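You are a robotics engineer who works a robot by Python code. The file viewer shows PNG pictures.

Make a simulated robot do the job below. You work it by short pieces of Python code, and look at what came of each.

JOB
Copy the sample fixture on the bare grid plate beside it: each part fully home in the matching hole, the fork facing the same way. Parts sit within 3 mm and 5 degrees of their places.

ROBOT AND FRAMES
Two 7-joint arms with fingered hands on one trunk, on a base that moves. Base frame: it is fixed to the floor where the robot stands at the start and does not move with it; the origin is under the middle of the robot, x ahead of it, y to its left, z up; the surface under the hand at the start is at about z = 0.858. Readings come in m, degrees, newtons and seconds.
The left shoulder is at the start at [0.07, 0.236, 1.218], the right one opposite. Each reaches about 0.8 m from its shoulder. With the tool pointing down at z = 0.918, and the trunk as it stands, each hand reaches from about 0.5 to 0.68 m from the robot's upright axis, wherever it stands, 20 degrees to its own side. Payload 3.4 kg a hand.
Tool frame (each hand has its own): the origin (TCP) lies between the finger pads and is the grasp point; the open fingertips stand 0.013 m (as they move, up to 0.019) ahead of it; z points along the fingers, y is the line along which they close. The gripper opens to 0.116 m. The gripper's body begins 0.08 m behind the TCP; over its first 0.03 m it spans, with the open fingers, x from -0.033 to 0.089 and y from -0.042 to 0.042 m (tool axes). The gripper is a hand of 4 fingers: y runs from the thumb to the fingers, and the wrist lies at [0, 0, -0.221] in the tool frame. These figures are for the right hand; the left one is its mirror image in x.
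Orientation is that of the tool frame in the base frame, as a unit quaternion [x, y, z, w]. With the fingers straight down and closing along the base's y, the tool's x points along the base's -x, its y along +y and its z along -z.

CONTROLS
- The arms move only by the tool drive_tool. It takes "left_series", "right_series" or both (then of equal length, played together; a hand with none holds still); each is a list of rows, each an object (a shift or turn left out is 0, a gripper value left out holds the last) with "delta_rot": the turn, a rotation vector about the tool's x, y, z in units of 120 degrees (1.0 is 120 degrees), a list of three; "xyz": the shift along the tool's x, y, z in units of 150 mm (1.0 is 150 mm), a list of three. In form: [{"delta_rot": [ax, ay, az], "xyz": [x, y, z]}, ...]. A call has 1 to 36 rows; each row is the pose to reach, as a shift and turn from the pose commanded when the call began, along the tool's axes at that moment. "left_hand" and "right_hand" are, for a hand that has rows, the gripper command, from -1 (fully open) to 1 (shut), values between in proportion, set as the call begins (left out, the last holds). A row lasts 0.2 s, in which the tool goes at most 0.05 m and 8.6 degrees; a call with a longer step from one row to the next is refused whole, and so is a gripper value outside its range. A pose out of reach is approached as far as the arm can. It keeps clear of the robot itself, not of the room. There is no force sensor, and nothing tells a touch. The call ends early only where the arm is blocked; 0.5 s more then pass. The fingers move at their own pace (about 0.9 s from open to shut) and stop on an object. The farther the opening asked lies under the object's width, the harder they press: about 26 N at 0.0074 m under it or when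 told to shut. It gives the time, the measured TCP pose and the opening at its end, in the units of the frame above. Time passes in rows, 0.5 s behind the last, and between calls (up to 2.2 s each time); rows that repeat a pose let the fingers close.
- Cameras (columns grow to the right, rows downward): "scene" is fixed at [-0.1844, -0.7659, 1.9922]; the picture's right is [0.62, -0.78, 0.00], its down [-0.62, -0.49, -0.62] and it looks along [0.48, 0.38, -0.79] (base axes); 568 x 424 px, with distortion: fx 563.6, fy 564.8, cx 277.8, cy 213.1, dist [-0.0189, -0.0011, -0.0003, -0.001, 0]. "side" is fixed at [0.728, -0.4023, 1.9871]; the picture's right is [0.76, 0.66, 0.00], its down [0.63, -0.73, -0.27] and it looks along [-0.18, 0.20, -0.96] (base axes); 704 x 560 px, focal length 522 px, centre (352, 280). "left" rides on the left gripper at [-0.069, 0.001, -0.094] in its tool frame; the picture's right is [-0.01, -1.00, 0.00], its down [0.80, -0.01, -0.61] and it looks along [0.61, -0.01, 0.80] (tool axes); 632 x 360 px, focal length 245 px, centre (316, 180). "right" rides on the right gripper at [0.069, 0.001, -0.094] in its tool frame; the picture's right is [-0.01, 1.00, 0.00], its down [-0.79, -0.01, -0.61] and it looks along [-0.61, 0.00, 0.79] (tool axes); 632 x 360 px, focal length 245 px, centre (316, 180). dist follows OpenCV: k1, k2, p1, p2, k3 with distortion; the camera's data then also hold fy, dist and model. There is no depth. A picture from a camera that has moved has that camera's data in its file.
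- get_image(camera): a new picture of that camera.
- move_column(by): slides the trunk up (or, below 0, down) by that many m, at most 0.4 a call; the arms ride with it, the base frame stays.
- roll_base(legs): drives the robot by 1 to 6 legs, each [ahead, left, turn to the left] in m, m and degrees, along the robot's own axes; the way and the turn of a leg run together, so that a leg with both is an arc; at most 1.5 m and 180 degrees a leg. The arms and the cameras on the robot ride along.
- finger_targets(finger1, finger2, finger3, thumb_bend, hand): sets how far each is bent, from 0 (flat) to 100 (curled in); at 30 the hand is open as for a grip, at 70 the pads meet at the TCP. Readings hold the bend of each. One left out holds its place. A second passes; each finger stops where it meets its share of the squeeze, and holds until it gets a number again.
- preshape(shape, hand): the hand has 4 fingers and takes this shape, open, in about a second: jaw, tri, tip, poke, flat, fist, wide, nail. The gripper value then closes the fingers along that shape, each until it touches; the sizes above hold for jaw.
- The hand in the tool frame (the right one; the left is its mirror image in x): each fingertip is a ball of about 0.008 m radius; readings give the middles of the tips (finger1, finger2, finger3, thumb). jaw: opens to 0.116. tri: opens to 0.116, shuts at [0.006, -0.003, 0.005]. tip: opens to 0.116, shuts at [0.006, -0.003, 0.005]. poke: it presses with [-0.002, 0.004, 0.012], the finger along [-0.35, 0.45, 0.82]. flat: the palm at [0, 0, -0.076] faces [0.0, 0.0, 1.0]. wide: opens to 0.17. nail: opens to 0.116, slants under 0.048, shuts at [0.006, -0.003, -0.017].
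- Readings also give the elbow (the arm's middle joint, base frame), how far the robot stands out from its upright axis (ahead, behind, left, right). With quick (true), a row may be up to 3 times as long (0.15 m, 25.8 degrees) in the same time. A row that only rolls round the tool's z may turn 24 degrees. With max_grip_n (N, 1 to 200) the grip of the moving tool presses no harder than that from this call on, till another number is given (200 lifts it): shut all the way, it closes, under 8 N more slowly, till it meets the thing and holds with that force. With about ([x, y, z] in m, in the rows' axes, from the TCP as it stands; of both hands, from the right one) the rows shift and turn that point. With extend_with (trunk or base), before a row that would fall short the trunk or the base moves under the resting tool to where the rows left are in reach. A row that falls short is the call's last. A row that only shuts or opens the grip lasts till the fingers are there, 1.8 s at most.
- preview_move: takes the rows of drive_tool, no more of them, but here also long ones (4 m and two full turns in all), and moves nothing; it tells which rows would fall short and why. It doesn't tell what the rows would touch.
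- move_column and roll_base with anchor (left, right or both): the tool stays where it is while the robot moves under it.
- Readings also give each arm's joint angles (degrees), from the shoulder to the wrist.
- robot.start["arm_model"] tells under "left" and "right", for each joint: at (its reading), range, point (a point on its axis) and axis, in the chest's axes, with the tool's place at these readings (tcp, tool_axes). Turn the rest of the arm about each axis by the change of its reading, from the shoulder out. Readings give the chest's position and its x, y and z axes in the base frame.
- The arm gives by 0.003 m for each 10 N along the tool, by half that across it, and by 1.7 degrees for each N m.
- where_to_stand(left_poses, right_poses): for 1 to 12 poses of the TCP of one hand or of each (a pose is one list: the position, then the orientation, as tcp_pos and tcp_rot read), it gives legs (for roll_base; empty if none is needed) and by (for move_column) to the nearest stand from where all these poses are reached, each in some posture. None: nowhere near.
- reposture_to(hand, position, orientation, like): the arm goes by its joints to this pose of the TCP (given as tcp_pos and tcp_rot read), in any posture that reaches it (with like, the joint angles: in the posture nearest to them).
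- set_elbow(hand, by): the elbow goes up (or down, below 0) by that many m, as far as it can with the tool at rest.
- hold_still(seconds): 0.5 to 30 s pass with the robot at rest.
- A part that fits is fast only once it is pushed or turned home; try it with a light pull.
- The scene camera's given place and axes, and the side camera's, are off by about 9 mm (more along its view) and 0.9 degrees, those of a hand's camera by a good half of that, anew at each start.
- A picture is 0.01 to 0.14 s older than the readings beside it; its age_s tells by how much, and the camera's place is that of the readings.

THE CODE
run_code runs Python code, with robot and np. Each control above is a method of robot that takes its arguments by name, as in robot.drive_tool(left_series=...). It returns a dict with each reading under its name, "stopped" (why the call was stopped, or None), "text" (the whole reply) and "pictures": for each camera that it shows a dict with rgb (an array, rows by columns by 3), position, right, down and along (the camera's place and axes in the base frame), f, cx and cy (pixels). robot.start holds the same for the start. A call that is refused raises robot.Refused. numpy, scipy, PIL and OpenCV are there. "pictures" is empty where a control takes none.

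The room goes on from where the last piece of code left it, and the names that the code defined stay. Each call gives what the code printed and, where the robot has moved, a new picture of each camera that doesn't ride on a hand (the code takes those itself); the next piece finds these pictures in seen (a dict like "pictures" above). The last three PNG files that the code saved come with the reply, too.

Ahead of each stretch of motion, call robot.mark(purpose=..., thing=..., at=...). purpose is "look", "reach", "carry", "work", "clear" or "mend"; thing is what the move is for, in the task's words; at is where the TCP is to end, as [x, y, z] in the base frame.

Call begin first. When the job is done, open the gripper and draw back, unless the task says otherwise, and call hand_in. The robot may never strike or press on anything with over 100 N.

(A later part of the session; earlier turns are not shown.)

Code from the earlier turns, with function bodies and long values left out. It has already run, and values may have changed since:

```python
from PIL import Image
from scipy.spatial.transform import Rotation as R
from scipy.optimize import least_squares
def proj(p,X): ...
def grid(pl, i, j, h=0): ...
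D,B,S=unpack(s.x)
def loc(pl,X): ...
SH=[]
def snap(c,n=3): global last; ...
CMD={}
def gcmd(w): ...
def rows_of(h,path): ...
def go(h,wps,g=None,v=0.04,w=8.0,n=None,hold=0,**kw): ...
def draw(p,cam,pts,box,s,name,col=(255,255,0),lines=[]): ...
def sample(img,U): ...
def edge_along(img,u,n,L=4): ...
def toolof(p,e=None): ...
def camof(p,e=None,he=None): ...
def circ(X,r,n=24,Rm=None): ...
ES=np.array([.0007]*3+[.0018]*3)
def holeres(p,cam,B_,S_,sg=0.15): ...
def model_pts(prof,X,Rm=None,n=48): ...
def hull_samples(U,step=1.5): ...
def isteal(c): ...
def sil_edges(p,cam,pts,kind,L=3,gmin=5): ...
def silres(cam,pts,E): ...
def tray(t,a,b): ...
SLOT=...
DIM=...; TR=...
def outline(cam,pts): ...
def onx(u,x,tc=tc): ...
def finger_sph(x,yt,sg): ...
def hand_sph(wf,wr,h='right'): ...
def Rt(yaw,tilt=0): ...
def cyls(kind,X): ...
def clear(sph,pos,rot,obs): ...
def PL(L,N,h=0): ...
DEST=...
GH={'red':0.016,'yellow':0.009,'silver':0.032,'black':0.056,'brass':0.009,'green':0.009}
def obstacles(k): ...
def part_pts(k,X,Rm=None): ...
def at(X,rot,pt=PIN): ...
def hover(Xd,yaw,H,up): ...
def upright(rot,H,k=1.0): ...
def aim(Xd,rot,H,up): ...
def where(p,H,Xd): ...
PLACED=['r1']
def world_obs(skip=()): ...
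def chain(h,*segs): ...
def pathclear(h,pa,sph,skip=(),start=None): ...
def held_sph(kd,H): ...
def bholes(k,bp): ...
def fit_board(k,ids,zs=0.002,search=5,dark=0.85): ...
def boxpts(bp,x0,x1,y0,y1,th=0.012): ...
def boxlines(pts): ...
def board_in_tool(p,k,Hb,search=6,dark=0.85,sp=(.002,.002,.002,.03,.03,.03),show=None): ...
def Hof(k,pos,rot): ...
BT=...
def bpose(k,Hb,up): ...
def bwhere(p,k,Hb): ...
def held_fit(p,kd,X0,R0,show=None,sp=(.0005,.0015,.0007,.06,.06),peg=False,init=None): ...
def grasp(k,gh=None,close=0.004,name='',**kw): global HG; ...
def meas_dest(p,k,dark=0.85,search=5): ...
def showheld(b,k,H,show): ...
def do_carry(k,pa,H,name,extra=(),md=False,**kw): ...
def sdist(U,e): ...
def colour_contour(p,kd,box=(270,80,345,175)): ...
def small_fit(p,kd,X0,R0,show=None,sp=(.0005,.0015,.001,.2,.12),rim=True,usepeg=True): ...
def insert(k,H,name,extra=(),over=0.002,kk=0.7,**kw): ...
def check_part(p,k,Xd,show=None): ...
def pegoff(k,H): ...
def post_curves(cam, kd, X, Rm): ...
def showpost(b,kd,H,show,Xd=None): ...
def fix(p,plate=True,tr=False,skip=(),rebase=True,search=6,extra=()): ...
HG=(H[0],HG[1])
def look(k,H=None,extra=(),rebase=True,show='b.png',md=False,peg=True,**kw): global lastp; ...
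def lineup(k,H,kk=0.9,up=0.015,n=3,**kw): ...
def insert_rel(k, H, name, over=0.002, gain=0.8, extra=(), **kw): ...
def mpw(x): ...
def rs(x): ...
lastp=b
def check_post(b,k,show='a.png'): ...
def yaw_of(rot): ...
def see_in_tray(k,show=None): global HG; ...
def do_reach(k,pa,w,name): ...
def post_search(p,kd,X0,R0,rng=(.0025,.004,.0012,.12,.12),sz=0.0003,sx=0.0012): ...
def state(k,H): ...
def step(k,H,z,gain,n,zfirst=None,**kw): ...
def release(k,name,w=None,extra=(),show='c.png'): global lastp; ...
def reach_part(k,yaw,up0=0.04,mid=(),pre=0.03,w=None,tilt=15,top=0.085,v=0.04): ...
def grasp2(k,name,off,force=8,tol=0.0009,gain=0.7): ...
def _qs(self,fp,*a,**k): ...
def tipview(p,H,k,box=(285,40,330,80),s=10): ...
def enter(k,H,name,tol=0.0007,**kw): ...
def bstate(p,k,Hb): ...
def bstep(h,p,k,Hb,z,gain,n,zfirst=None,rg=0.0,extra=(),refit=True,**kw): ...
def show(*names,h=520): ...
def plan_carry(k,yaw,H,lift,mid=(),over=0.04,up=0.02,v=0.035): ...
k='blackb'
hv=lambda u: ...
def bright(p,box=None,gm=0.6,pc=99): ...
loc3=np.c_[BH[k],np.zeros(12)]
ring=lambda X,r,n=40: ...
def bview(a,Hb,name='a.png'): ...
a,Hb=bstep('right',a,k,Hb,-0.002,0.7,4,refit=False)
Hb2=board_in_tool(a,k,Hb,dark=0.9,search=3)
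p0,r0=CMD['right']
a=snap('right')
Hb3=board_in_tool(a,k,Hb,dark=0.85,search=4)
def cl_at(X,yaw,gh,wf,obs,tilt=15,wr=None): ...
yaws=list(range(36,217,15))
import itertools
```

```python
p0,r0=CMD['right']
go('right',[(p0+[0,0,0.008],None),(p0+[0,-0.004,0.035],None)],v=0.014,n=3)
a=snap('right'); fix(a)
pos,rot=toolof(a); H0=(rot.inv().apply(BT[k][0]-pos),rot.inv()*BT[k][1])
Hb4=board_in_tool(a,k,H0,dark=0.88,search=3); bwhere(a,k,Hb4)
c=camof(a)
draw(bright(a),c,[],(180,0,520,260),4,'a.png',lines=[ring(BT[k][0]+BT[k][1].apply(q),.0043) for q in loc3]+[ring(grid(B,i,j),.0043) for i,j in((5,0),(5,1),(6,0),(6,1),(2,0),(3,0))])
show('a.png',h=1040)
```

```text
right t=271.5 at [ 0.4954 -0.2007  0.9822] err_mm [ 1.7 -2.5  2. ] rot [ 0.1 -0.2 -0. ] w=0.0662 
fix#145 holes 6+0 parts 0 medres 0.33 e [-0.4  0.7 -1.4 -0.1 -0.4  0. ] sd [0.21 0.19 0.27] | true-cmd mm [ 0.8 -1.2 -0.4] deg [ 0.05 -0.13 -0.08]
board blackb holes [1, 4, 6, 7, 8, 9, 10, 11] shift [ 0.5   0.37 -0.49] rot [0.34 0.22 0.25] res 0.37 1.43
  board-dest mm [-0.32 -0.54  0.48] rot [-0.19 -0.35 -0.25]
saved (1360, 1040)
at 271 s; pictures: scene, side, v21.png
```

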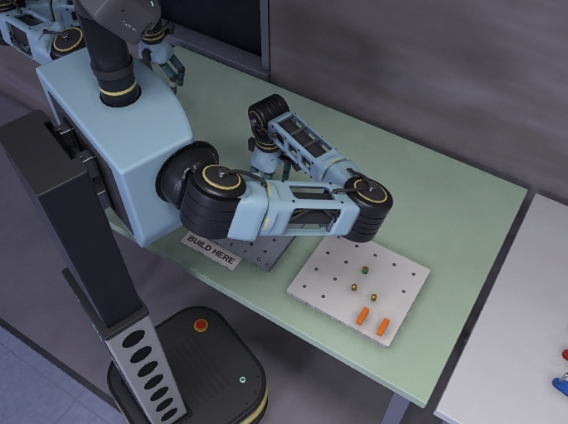

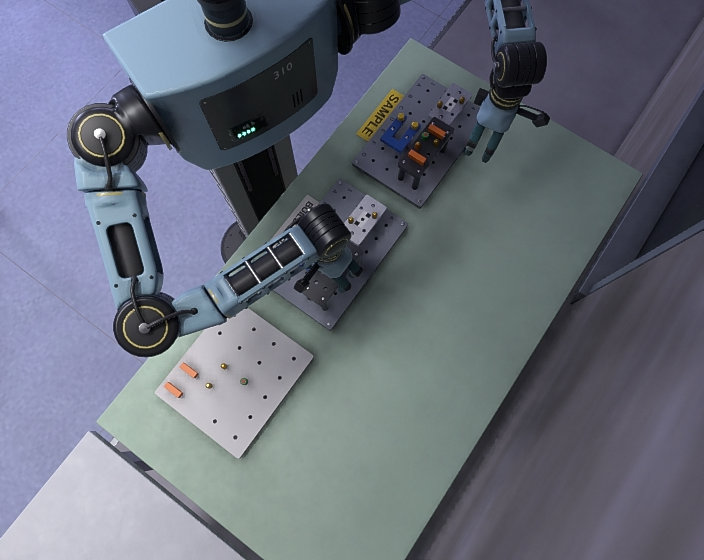

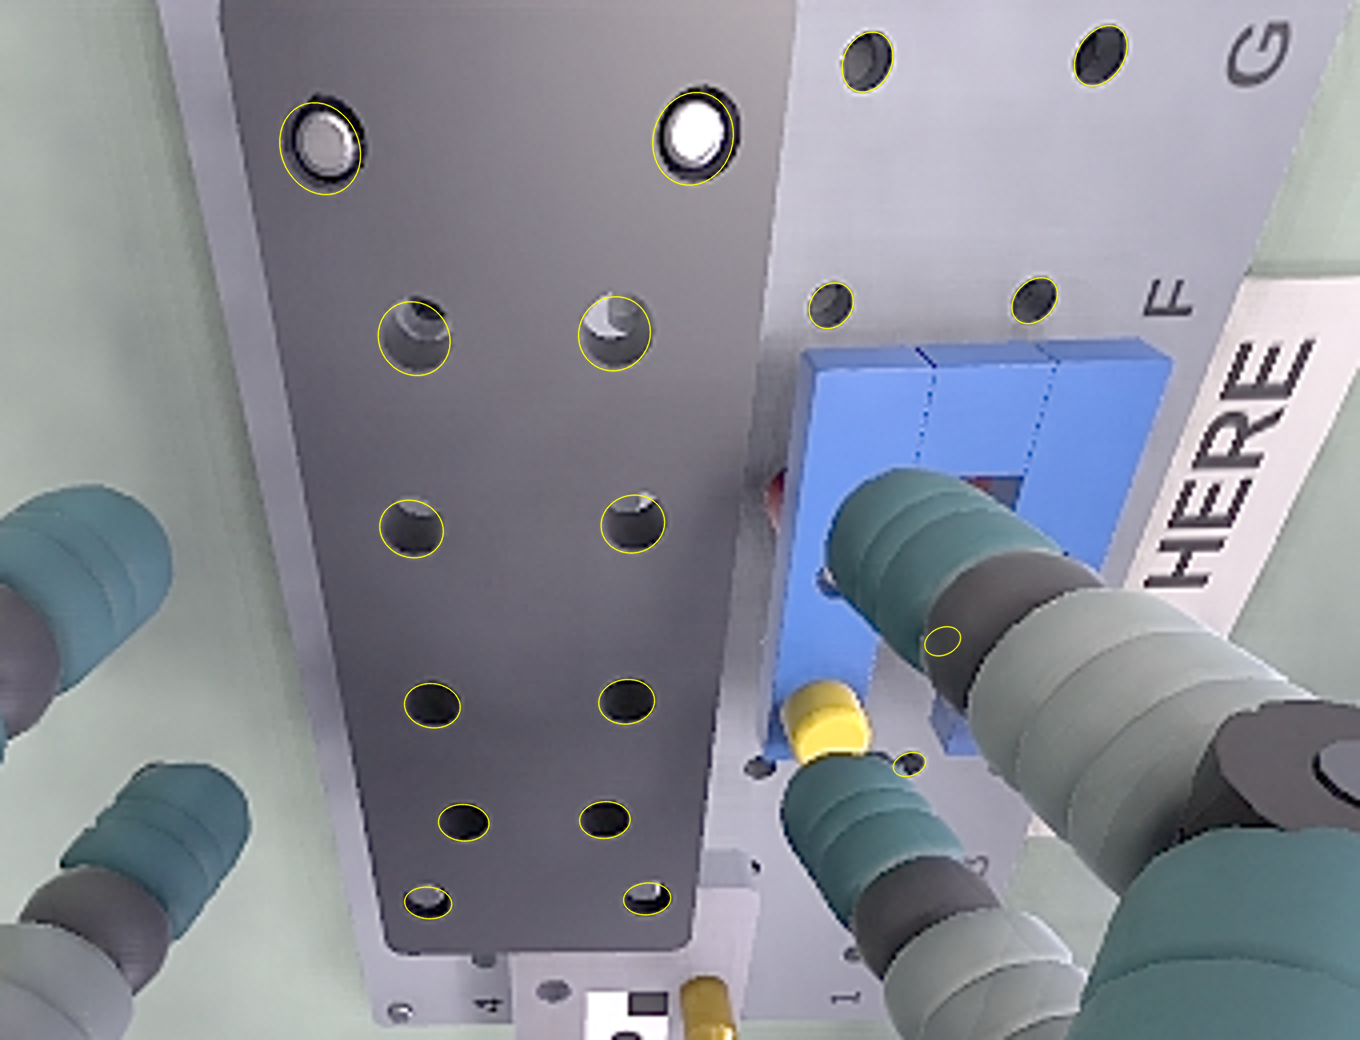

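```python
RH=0.00425
def rim_edges(p,cam,X,L,r=None,n=32,gmin=1.2):
    P=circ(X,r or RH,n)
    if ((P-cam['position'])@cam['along']).min()<0.03: return None
    U=proj(cam,P)
    if U[:,0].min()<5 or U[:,0].max()>626 or U[:,1].min()<4 or U[:,1].max()>355: return None
    T=np.roll(U,-1,0)-np.roll(U,1,0); N=np.c_[T[:,1],-T[:,0]]; N/=np.linalg.norm(N,axis=1)[:,None]; N*=np.sign(((U-U.mean(0))*N).sum(1))[:,None]
    e,g=edge_along(p['rgb'],U,N,L); o=sample(p['rgb'],U+N*(L+1.2)); i=sample(p['rgb'],U-N*(L+0.7))
    sat=lambda c:(c.max(1)-c.min(1))/(c.max(1)+12)
    ok=(g>gmin)&(sat(o)<0.27)&(sat(i)<0.3)&(o[:,1]<o[:,0]+3)&(i[:,1]<i[:,0]+5)
    if ok.sum()<10: return None
    m=np.median(o[ok].mean(1)); ok&=np.abs(o.mean(1)-m)<0.2*m+2
    ok&=np.abs(((e-U)*N).sum(1))<L-0.15
    if ok.sum()<10: return None
    return np.nonzero(ok)[0],e[ok],N[ok],np.minimum(g[ok]/4,1)
def rim_res(cam,X,E,r=None,n=32):
    idx,e,N,w=E; return ((proj(cam,circ(X,r or RH,n))[idx]-e)*N).sum(1)
def kholes(kb): return kb[:3]+R.from_euler('z',kb[3]).apply(loc3)
def fit_kb(ps,kb0,js=range(4,12)):
    x=np.r_[kb0,RH]
    for L in(2.5,1.5,1.25):
        O=[(camof(p),j,E) for p in ps for j in js for E in [rim_edges(p,camof(p),kholes(x[:4])[j],L,x[4])] if E]
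        f=lambda x:np.r_[np.concatenate([rim_res(c,kholes(x[:4])[j],E,x[4])*E[3]/0.3 for c,j,E in O]),(x[2]-kb0[2])/0.00005]
        s=least_squares(f,x,x_scale=.001,loss='cauchy',f_scale=1); x=s.x
    print('kb shift',((x[:3]-kb0[:3])*1000).round(2),'yaw',np.degrees(x[3]-kb0[3]).round(2),'r',round(x[4]*1000,2),'holes',[(j,len(E[0])) for _,j,E in O],'res',np.median(np.abs(s.fun)).round(2))
    return x[:4],O
KB0=np.r_[PL(180,100,82),B[3]-np.pi/2]
KB,O=fit_kb([a],KB0); fit_kb([SH[144]],KB0)
draw(bright(a),camof(a),np.concatenate([E[1] for _,_,E in O]),(260,55,370,225),7,'a.png',col=(255,0,0),lines=[ring(X,RH) for X in kholes(KB)])
show('a.png',h=1100)
```

```text
kb shift [-0.29 -0.29  0.39] yaw -0.26 r 4.19 holes [(4, 32), (5, 32), (6, 32), (7, 32), (8, 32), (9, 32), (10, 32), (11, 32)] res 0.46
kb shift [-0.18 -0.3   0.48] yaw -0.24 r 4.2 holes [(4, 32), (5, 32), (6, 32), (7, 32), (8, 32), (9, 31), (10, 32), (11, 32)] res 0.44
saved (711, 1100)
at 271 s; pictures: v22.png
```

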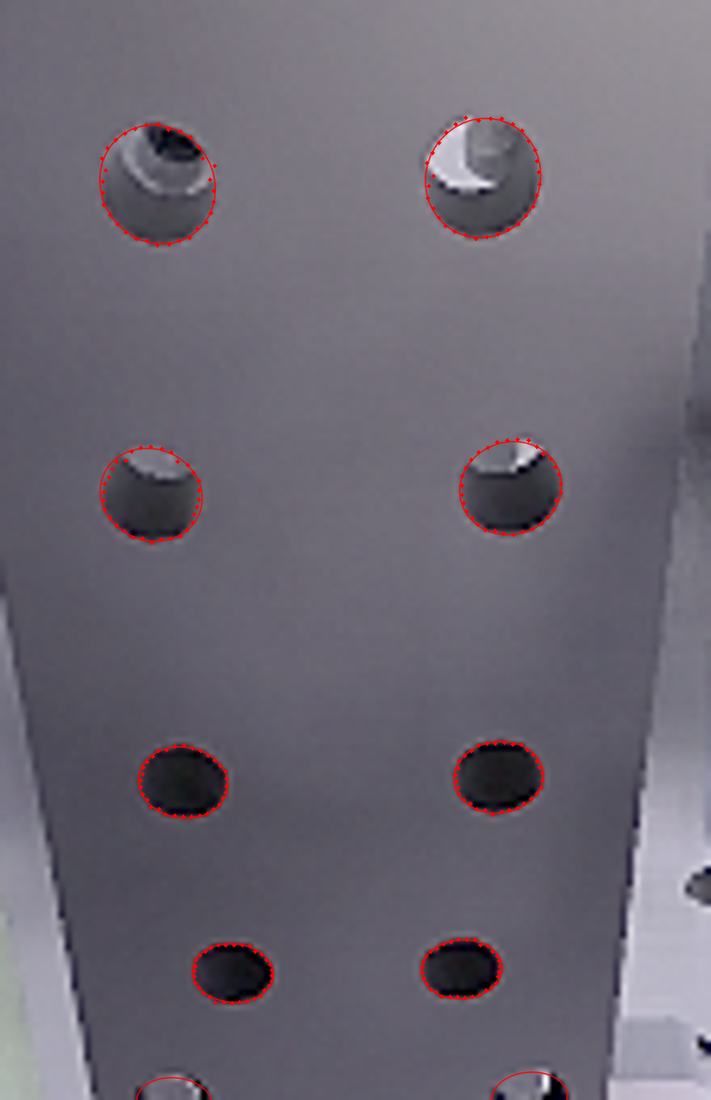

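```python
KH=kholes(KB); DEST['g'],DEST['b3'],DEST['b4']=KH[11].copy(),KH[10].copy(),KH[9].copy()
print([(np.array(loc(B,X))*1).round(2) for X in KH[4:]])
RIMJ=set(range(4,12)); fix0=fix
def fix(p,plate=True,tr=False,skip=(),rebase=True,search=6,extra=()):
    h=p['cam']; pos,rot=fix0(p,plate,tr,skip,False,search,extra)
    if not tr and h=='right' and np.linalg.norm(pos-KB[:3])<0.12:
        for L in(2.5,1.5,1.25):
            c=camof(p); O=[(j,E) for j in RIMJ for E in [rim_edges(p,c,KH[j],L,0.0042)] if E]
            if not O: break
            rb=lambda r,cs:np.sign(r)*np.sqrt(np.log1p((r/cs)**2))*cs
            def f(e):
                c=camof(p,e)
                return np.concatenate([rb(holeres(p,c,B,S,0.25),2)]+[rb(rim_res(c,KH[j],E,0.0042)*E[3]/0.3,1.2)*0.6 for j,E in O]+[e/ES])
            s=least_squares(f,p['e'],x_scale=.001); p['e']=s.x
        if O:
            p2,rot=toolof(p); p['rims']=O; sd=np.sqrt(np.diag(np.linalg.inv(s.jac.T@s.jac)))
            print('   rims',[(j,len(E[0])) for j,E in O],'moved',((p2-pos)*1000).round(2),'sd',(sd[:3]*1000).round(2),'rimres px',np.median(np.abs(np.concatenate([rim_res(camof(p),KH[j],E,0.0042) for j,E in O]))).round(2)); pos=p2
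    if rebase: CMD[h]=(pos,rot)
    return pos,rot
_=fix(a,rebase=False)
k='b3'; name='brass pin'
pa,w=reach_part(k,115,up0=0.0,mid=[(np.array([0.47,-0.31,0.975]),Rt(104,7))],pre=0.016,top=0.06)
print(len(pa),w,pa[-1][0]); print([p[0].round(3) for p in pa])
r=robot.preview_move(right_series=rows_of('right',pa)); print(r['text'][:300])
```

```text
[array([220.31, 111.5 ,  82.39]), array([220.2 ,  87.5 ,  82.39]), array([140.31, 111.86,  82.39]), array([140.21,  87.86,  82.39]), array([195.33, 114.61,  82.39]), array([195.19,  84.61,  82.39]), array([165.33, 114.75,  82.39]), array([165.19,  84.75,  82.39])]
fix#145 holes 6+0 parts 0 medres 0.33 e [-0.4  0.7 -1.4 -0.1 -0.4  0. ] sd [0.21 0.19 0.27] | true-cmd mm [0. 0. 0.] deg [0. 0. 0.]
   rims [(4, 32), (5, 32), (6, 32), (7, 32), (8, 32), (9, 32), (10, 32), (11, 32)] moved [ 0.01 -0.    0.01] sd [0.05 0.07 0.1 ] rimres px 0.14
  clearance mm [21 18 17 19 24 47 78 60 48 37 28 25 23 13]
13 0.022841485124265027 [ 0.4364 -0.4729  0.8985]
[array([ 0.494, -0.199,  0.98 ]), array([ 0.487, -0.234,  0.978]), array([ 0.479, -0.269,  0.977]), array([ 0.471, -0.303,  0.975]), array([ 0.464, -0.338,  0.968]), array([ 0.457, -0.371,  0.96 ]), array([ 0.45 , -0.405,  0.951]), array([ 0.443, -0.439,  0.943]), array([ 0.436, -0.473,  0.934]), array([ 0.436, -0.473,  0.92 ]), array([ 0.436, -0.473,  0.906]), array([ 0.436, -0.473,  0.902]), array([ 0.436, -0.473,  0.898])]
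every row is in reach
right fingertips at the last pose, as now bent (base frame): [[0.407, -0.506, 0.892], [0.392, -0.473, 0.901], [0.467, -0.437, 0.901], [0.483, -0.47, 0.891]]
at 271 s; pictures: scene, side
```

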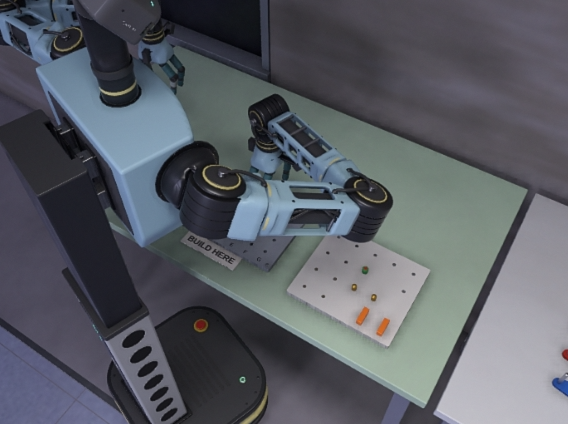

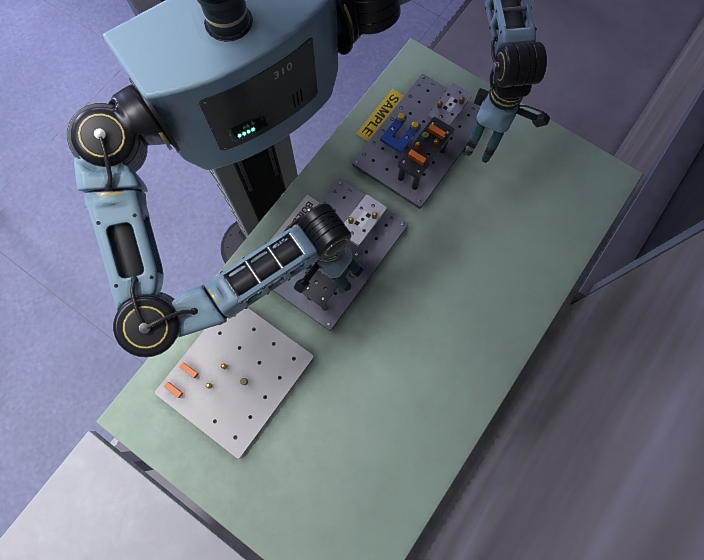

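```python
a,off=do_reach(k,pa[1:],w,name); show('b.png',h=700)
```

```text
right t=274.8 at [ 0.4373 -0.4725  0.9014] err_mm [0.9 0.4 2.9] rot [-0.1  0.2  0.2] w=0.0218 
fix#146 holes 3+4 parts 3 medres 0.17 e [-0.4  0.9 -0.6 -2.  -1.5  1.1] sd [0.08 0.08 0.16] | true-cmd mm [-0.1  0.8  1.9] deg [-0.23  0.07  0.27]
  part-pinch mm [  0.62  -0.57 -17.96] tool frame [ 5.35 -0.37 17.16]
saved (560, 700)
at 275 s; pictures: scene, side, v23.png
```

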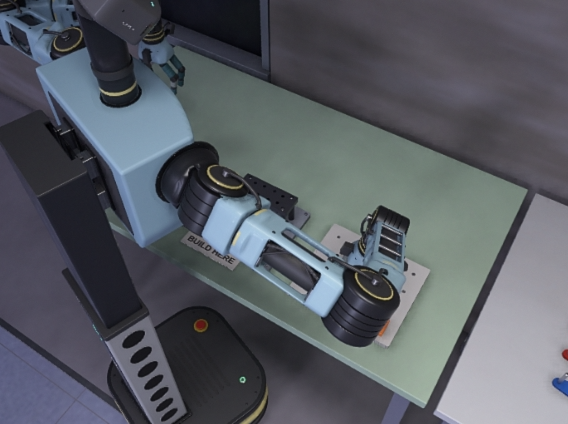

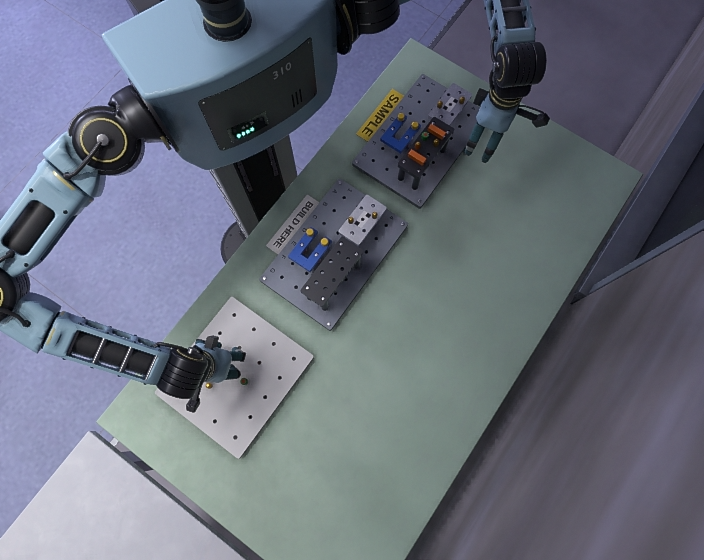

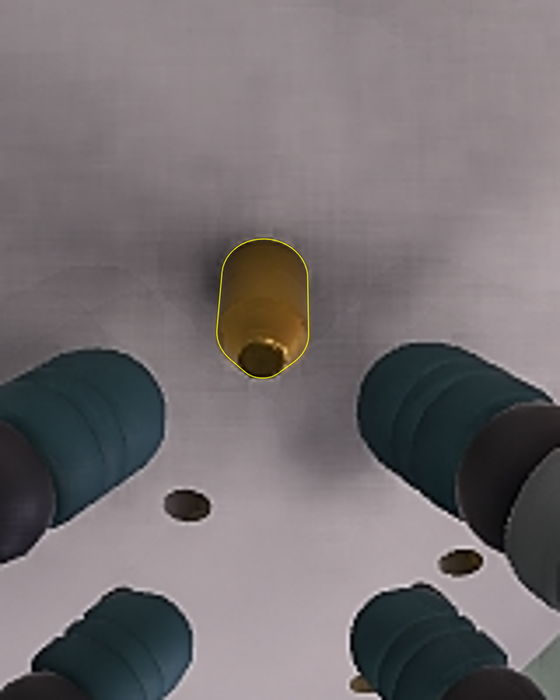

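```python
a,b,H=grasp2(k,name,off)
pa=plan_carry(k,115,HG,0.035,mid=[(np.array([0.465,-0.35,0.985]),Rt(115,15))],over=0.04,up=0.022); print(len(pa))
show('a.png',h=560)
```

```text
right t=276.2 at [ 0.4379 -0.4722  0.884 ] err_mm [1.1 1.1 3.5] rot [-0.3 -0.   0.3] w=0.0222 
fix#147 holes 4+3 parts 2 medres 0.20 e [-0.5  0.5 -0.7 -1.5 -0.6 -0.7] sd [0.08 0.12 0.15] | true-cmd mm [0.8 1.9 2.5] deg [-0.4  -0.05  0.28]
  part-pinch mm [-0.77 -1.2  -0.64] tool frame [0.89 1.21 0.43]
right t=277.5 at [ 0.4386 -0.4701  0.8837] err_mm [1.8 3.2 3.2] rot [-0.2 -0.1  0.5] w=0.0033 
  tips [0.019, 0.0128, 0.005] [0.018, -0.0109, 0.0047]
small brass edges 62 shift mm [-0.02 -0.38  0.5 ] tilt deg [ 7.2  -1.88] sd [0.5 0.7] dr 0.15 res 0.57
  clearance mm [16 21 27 37 53 78 72 52 38 32 31 34 37 40 31 27 23]
  clearance mm [36 36 37 45 53 73 99 79 50 26 21 23 26 29 20 16 12]
  at dest, boards aside:
  clearance mm [14]
17
saved (1054, 560)
at 278 s; pictures: scene, side, v24.png
```

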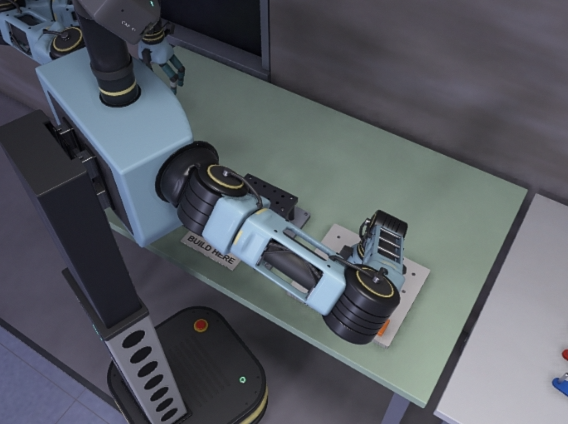

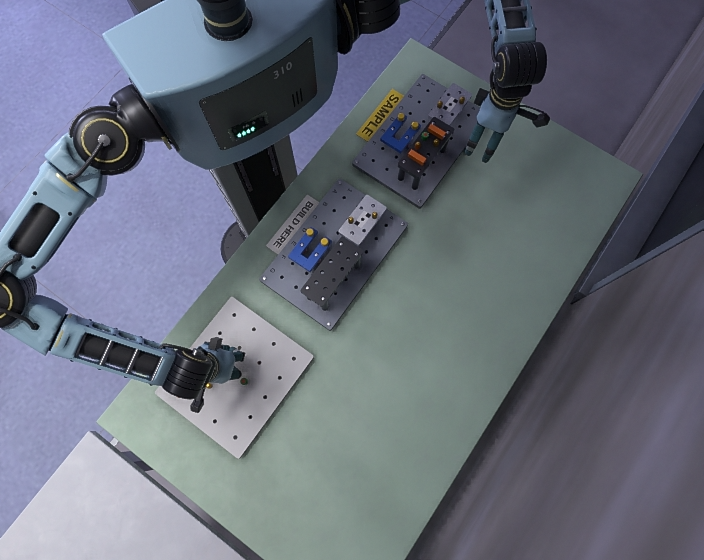

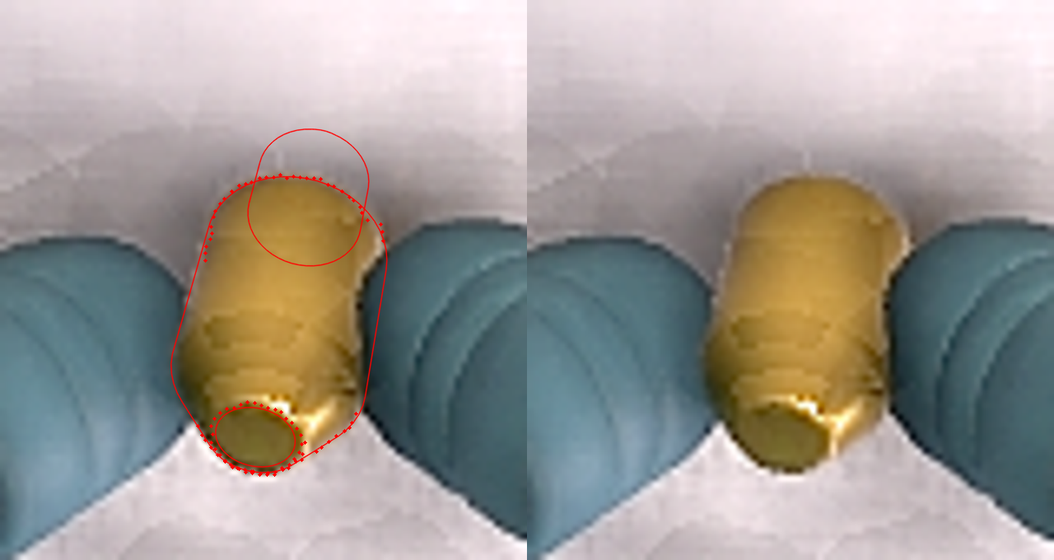

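```python
sh=np.array([-0.0009,-0.0012,0]); pa=[(p+sh if i<4 else p,r) for i,(p,r) in enumerate(pa)]
pa=[(CMD['right'][0]+sh+[0,0,0.002],CMD['right'][1])]+pa
H=do_carry(k,pa,HG,name); show('b.png',h=560)
```

```text
right t=281.8 at [ 0.4998 -0.1583  0.9889] err_mm [0.7 0.8 2. ] rot [-0.2  0.1  0.2] w=0.0033 
fix#149 holes 3+0 parts 0 medres 0.25 e [-0.6  0.8 -0.7 -0.1 -0.1  0.5] sd [0.29 0.24 0.33] | true-cmd mm [-1.   1.3  1.8] deg [-0.14  0.13  0.32]
   rims [(8, 32), (9, 32), (10, 31), (11, 32)] moved [-0.   -0.23  0.14] sd [0.08 0.08 0.16] rimres px 0.14
small brass edges 72 shift mm [-0.73 -0.84 -0.47] tilt deg [ 1.41 -2.18] sd [0.3 0.5] dr -0.19 res 0.56
  base-dest mm [-0.27  1.   23.47] peg xy [-0.6   1.23] axis deg [ 2.36 -1.65]
saved (1054, 560)
at 282 s; pictures: scene, side, v25.png
```

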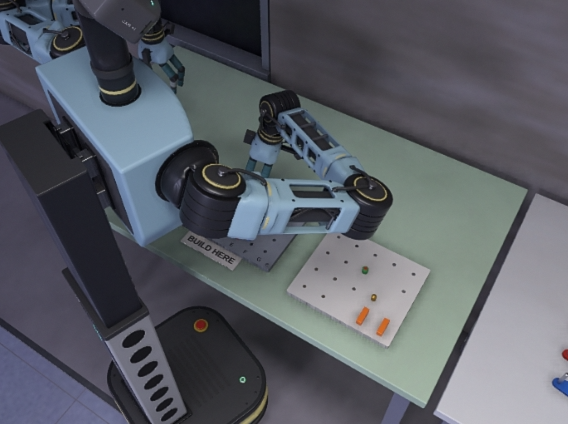

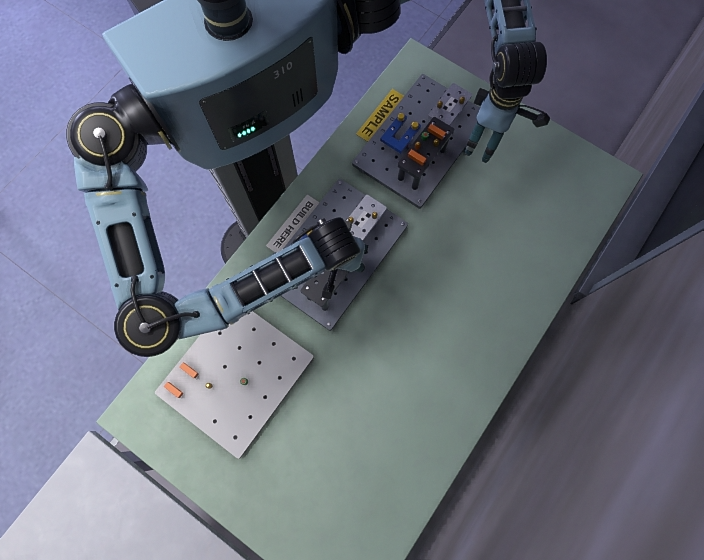

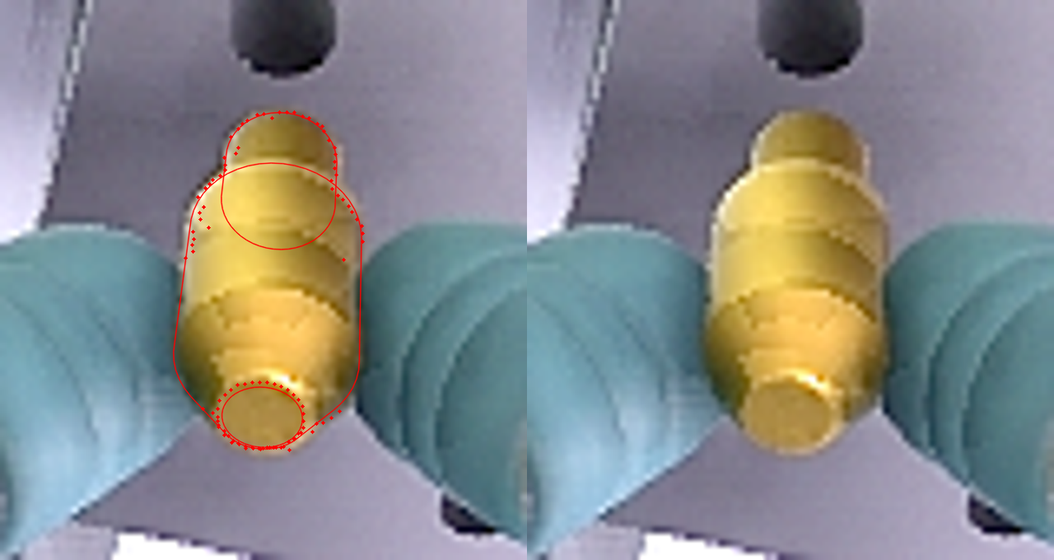

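```python
robot.mark(purpose='work',thing=name,at=[float(v) for v in DEST[k]-CMD['right'][1].apply(H[0])])
H=lineup(k,H,kk=0.6,up=0.0145,n=3)
H,ok=enter(k,H,name); print(ok)
show('b.png','c.png',h=400)
```

```text
right t=284.1 at [ 0.4982 -0.1587  0.9788] err_mm [ 0.2  0.1 -0.6] rot [0.1 0.3 0.1] w=0.0033 
fix#150 holes 4+0 parts 0 medres 0.45 e [ 0.   0.4 -0.4  0.2  0.5  0.3] sd [0.25 0.22 0.24] | true-cmd mm [-0.1  0.4 -0.7] deg [0.09 0.31 0.06]
   rims [(8, 32), (9, 32), (10, 16), (11, 28)] moved [-0.06 -0.25  0.34] sd [0.08 0.07 0.15] rimres px 0.11
small brass edges 76 shift mm [-0.74 -0.91 -0.43] tilt deg [ 2.78 -1.8 ] sd [0.3 0.5] dr -0.1 res 0.64
  base-dest mm [-0.23 -0.05 14.15] peg xy [-0.55 -0.08] axis deg [2.28 0.18]
right t=285.8 at [ 0.4992 -0.1576  0.9725] err_mm [0.9 1.1 0.1] rot [0.1 0.3 0.1] w=0.0033 
fix#151 holes 3+0 parts 0 medres 0.46 e [-0.2  0.6 -1.2 -0.8 -0.9 -0.2] sd [0.27 0.22 0.31] | true-cmd mm [ 0.4  2.1 -1.2] deg [0.06 0.21 0.05]
   rims [(8, 32), (9, 32), (11, 21)] moved [-0.14 -0.44  0.08] sd [0.09 0.07 0.17] rimres px 0.1
small brass edges 78 shift mm [-0.7  -0.76 -0.44] tilt deg [4.34 2.79] sd [0.5 0.9] dr -0.11 res 0.82
  base-dest mm [0.49 0.76 6.39] peg xy [0.26 0.08] axis deg [1.66 4.92]
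True
saved (1500, 398)
at 286 s; pictures: scene, side, v26.png
```

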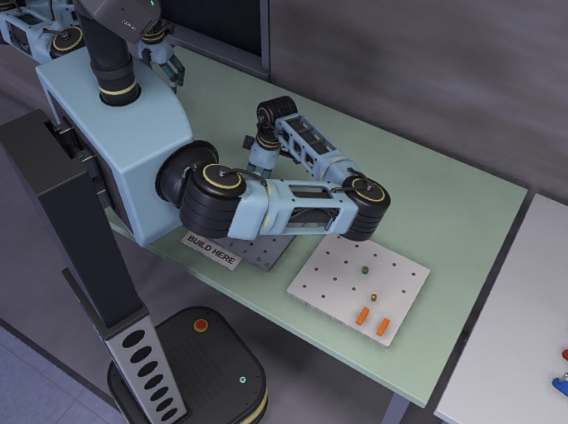

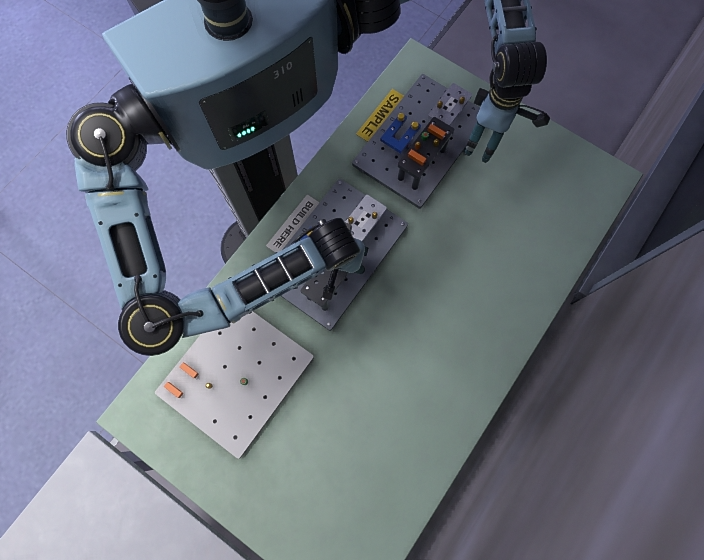

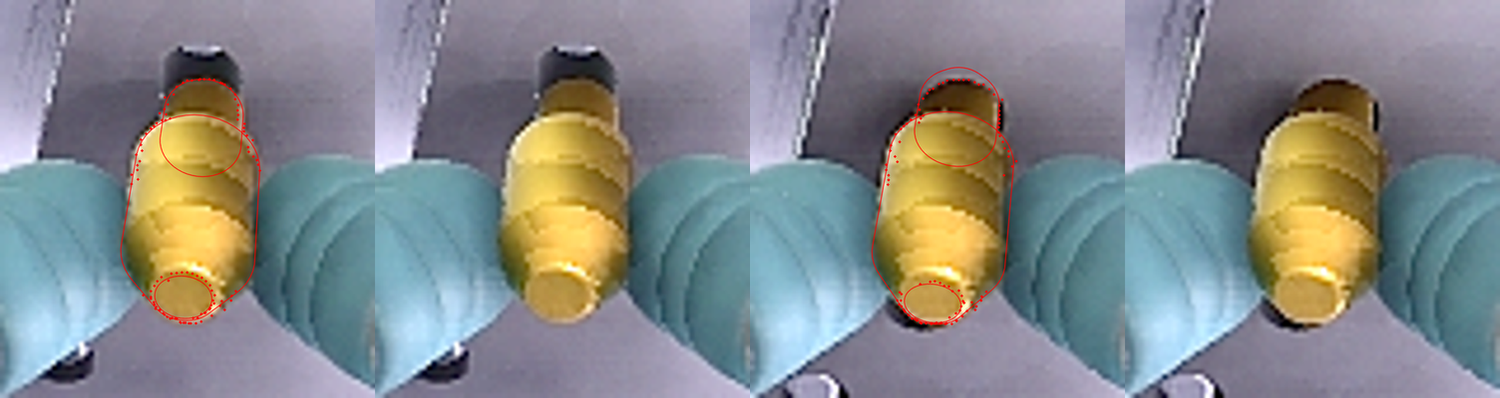

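```python
CMD['right']=(CMD['right'][0]+[-0.0002,-0.0005,0],CMD['right'][1])
H=step(k,H,0.0006,0.4,3,peg=False,show='b.png')
tip,base=state(k,H)
if base[2]<0.0018:
    print(release(k,name,w=0.023)); RIMJ.discard(10)
show('b.png','c.png',h=400)
```

```text
right t=287.1 at [ 0.4998 -0.1586  0.9668] err_mm [1.8 0.6 0.1] rot [0.1 0.3 0.1] w=0.0028 
fix#152 holes 2+0 parts 0 medres 0.30 e [-0.6  0.1 -0.6 -0.5 -0.   0.7] sd [0.29 0.22 0.35] | true-cmd mm [ 1.3  1.6 -0.6] deg [0.07 0.22 0.07]
   rims [(6, 24), (7, 14), (8, 32), (9, 32), (11, 12)] moved [-0.69 -0.39  0.09] sd [0.07 0.06 0.12] rimres px 0.16
small brass edges 60 shift mm [-0.54 -0.7  -0.6 ] tilt deg [4.36 0.57] sd [0.5 0.9] dr -0.22 res 0.59
  base-dest mm [0.32 0.2  1.03] peg xy [-0.04 -0.21] axis deg [2.53 2.95]
right t=288.2 at [ 0.5    -0.1584  0.9668] err_mm [2.  0.8 0.1] rot [0.1 0.3 0.1] w=0.022 
fix#153 holes 2+0 parts 0 medres 0.76 e [-0.  -0.1 -0.1 -1.6 -0.2 -1.9] sd [0.34 0.25 0.39] | true-cmd mm [ 2.1  1.5 -0.2] deg [ 0.01  0.19 -0.07]
   rims [(6, 28), (7, 32), (8, 31), (9, 32)] moved [-0.79 -0.14 -0.21] sd [0.06 0.06 0.11] rimres px 0.14
small brass edges 63 shift mm [-0.33 -0.2   0.82] tilt deg [ 0.07 -0.83] sd [0.4 0.8] dr -0.04 res 0.61
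  base-dest mm [ 0.25 -0.08  0.82] peg xy [0.19 0.02] axis deg [ 0.42 -0.72]
[ 0.0002 -0.0001  0.0008]
saved (1500, 398)
at 288 s; pictures: scene, side, v27.png
```

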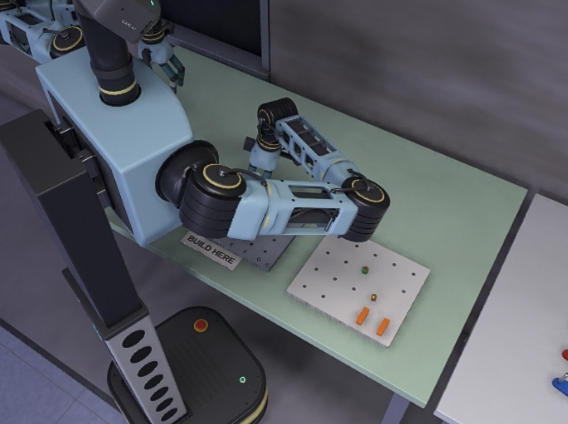

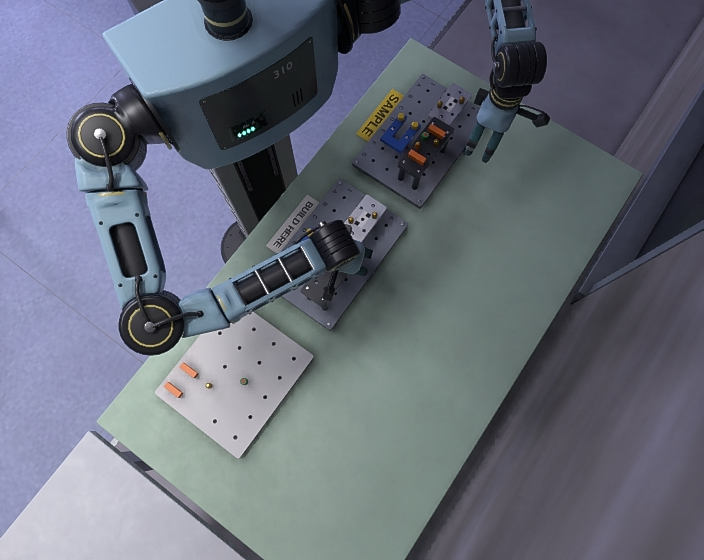

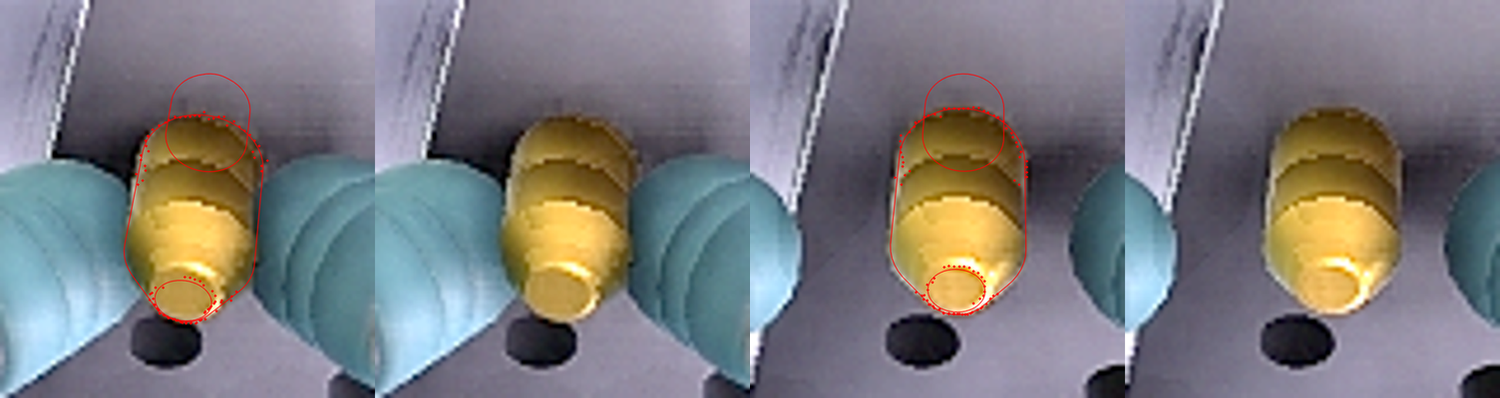

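```python
k='b4'
pa,w=reach_part(k,126,up0=0.026,mid=[(np.array([0.47,-0.31,0.985]),Rt(120,15))],pre=0.016,top=0.06)
print(len(pa)); a,off=do_reach(k,pa,w,name); 
Image.fromarray(a['rgb']).save('a.png'); show('b.png','a.png',h=560)
```

```text
clearance mm [ 3  6 14 18 24 28 34 54 86 63 52 41 28 17 14 12  7]
16
right t=292.6 at [ 0.4395 -0.5272  0.8975] err_mm [ 1.  -2.9 -1. ] rot [-0.1 -0.1  0. ] w=0.0221 
fix#154 holes 0+6 parts 2 medres 0.17 e [-0.3  0.9 -0.5 -0.3 -0.5  0.1] sd [0.1  0.14 0.16] | true-cmd mm [ 0.  -1.9 -1.3] deg [-0.09 -0.15 -0.01]
  part-pinch mm [  0.44   2.3  -14.73] tool frame [ 2.22 -1.69 14.65]
saved (1431, 560)
at 293 s; pictures: scene, side, v28.png
```

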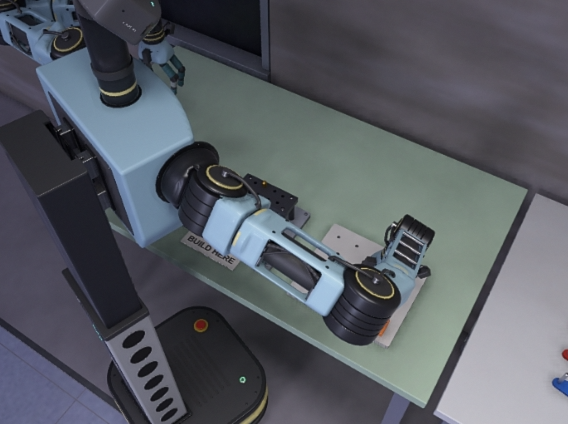

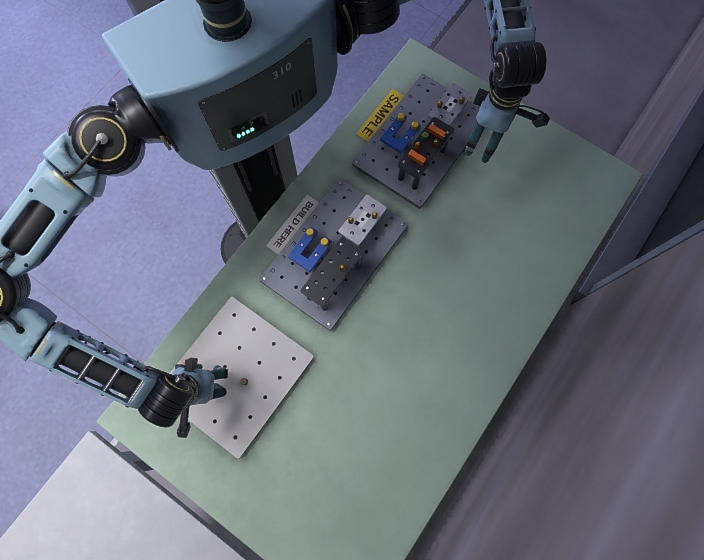

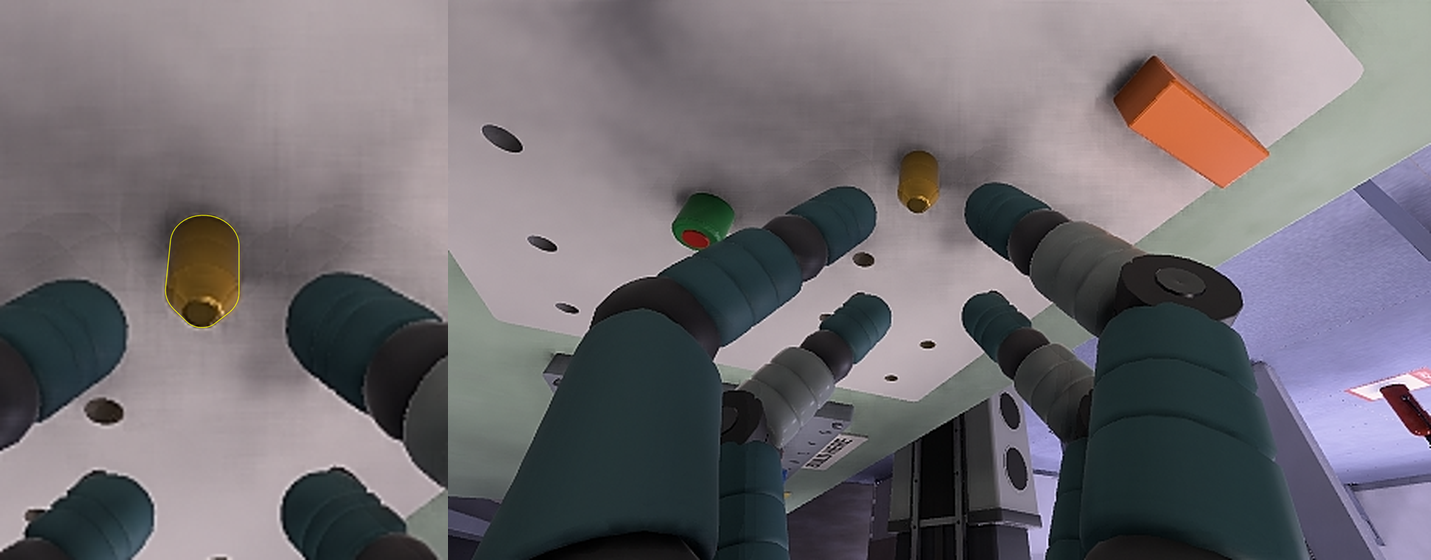

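```python
a,b,H=grasp2(k,name,off)
pa=plan_carry(k,120,HG,0.035,mid=[(np.array([0.455,-0.37,0.985]),Rt(122,15))],over=0.04,up=0.022); print(len(pa))
show('a.png',h=500)
```

```text
right t=294.0 at [ 0.4392 -0.5254  0.8838] err_mm [ 0.4 -2.7  0. ] rot [-0.1 -0.2  0. ] w=0.0223 
fix#155 holes 1+5 parts 2 medres 0.19 e [-0.7  0.9 -0.3 -1.1 -0.8 -0.5] sd [0.09 0.14 0.16] | true-cmd mm [-0.  -1.6 -0.3] deg [-0.17 -0.22 -0.07]
  part-pinch mm [ 0.16  0.36 -1.06] tool frame [ 0.08 -0.34  1.07]
right t=294.4 at [ 0.4392 -0.5254  0.8837] err_mm [ 0.2 -3.1  1. ] rot [-0.1 -0.1  0. ] w=0.0231 
fix#156 holes 1+4 parts 2 medres 0.18 e [-0.7  0.9 -0.5 -1.3 -1.3 -0.2] sd [0.09 0.14 0.17] | true-cmd mm [-0.2 -2.   0.5] deg [-0.14 -0.2  -0.06]
  part-pinch mm [ 0.16  0.39 -0.79] tool frame [-0.01 -0.35  0.82]
right t=295.8 at [ 0.4394 -0.525   0.8835] err_mm [ 0.4 -2.7  0.8] rot [-0.1 -0.2  0. ] w=0.004 
  tips [0.0189, 0.0136, 0.0051] [0.0184, -0.0094, 0.0041]
small brass edges 61 shift mm [-0.28  1.42  0.27] tilt deg [-1.44 -1.61] sd [0.5 0.6] dr 0.13 res 0.52
  clearance mm [11 13 18 30 46 59 80 85 60 43 35 34 37 31 24 22 19]
  clearance mm [27 27 29 34 48 54 73 98 84 54 29 23 26 29 20 16 12]
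  at dest, boards aside:
  clearance mm [8]
17
saved (941, 500)
at 296 s; pictures: scene, side, v29.png
```

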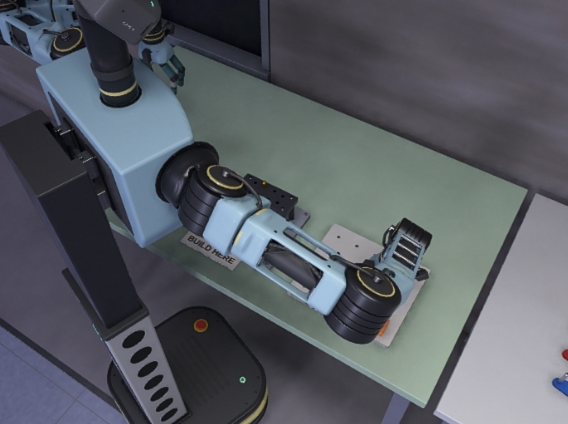

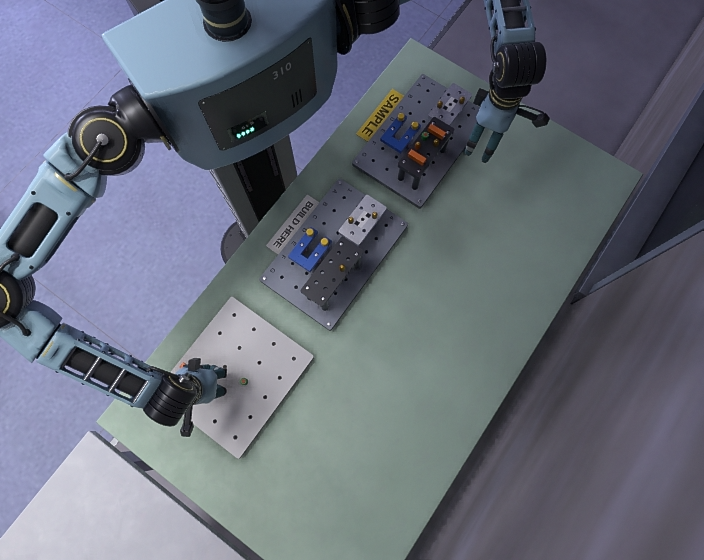

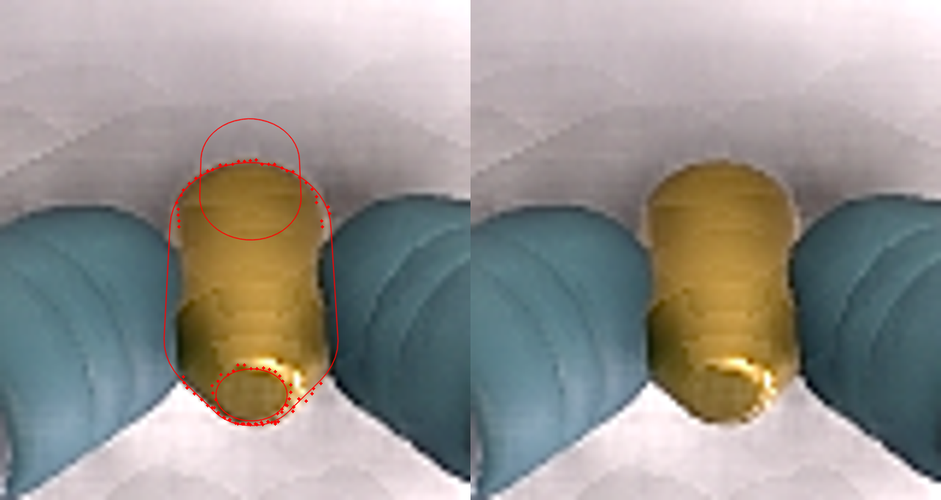

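```python
pa=plan_carry(k,120,H,0.035,mid=[(np.array([0.455,-0.37,0.985]),Rt(122,15))],over=0.04,up=0.022)
H=do_carry(k,pa,HG,name); Image.fromarray(lastp['rgb']).save('a.png'); show('b.png','a.png',h=420)
```

```text
clearance mm [11 13 18 30 46 59 80 85 60 43 35 33 37 31 23 21 18]
  clearance mm [26 26 28 33 49 55 74 99 84 54 29 23 26 29 20 16 12]
  at dest, boards aside:
  clearance mm [8]
right t=300.3 at [ 0.4716 -0.1936  0.9865] err_mm [ 0.8 -0.2 -0.3] rot [-0.2 -0.1  0.3] w=0.004 
fix#158 holes 3+0 parts 0 medres 0.51 e [-0.6  0.7 -1.4 -1.  -0.4 -0.1] sd [0.27 0.21 0.33] | true-cmd mm [ 0.1  0.3 -1.1] deg [-0.24 -0.14  0.19]
   rims [(4, 31), (5, 32), (8, 32), (9, 25)] moved [-0.12 -0.19 -0.16] sd [0.06 0.1  0.16] rimres px 0.22
small brass edges 74 shift mm [-0.35  1.29  0.08] tilt deg [0.13 0.59] sd [0.3 0.5] dr -0.29 res 0.6
  base-dest mm [ 0.14 -0.39 20.61] peg xy [ 0.16 -0.48] axis deg [-0.15  0.6 ]
saved (1500, 412)
at 300 s; pictures: scene, side, v30.png
```

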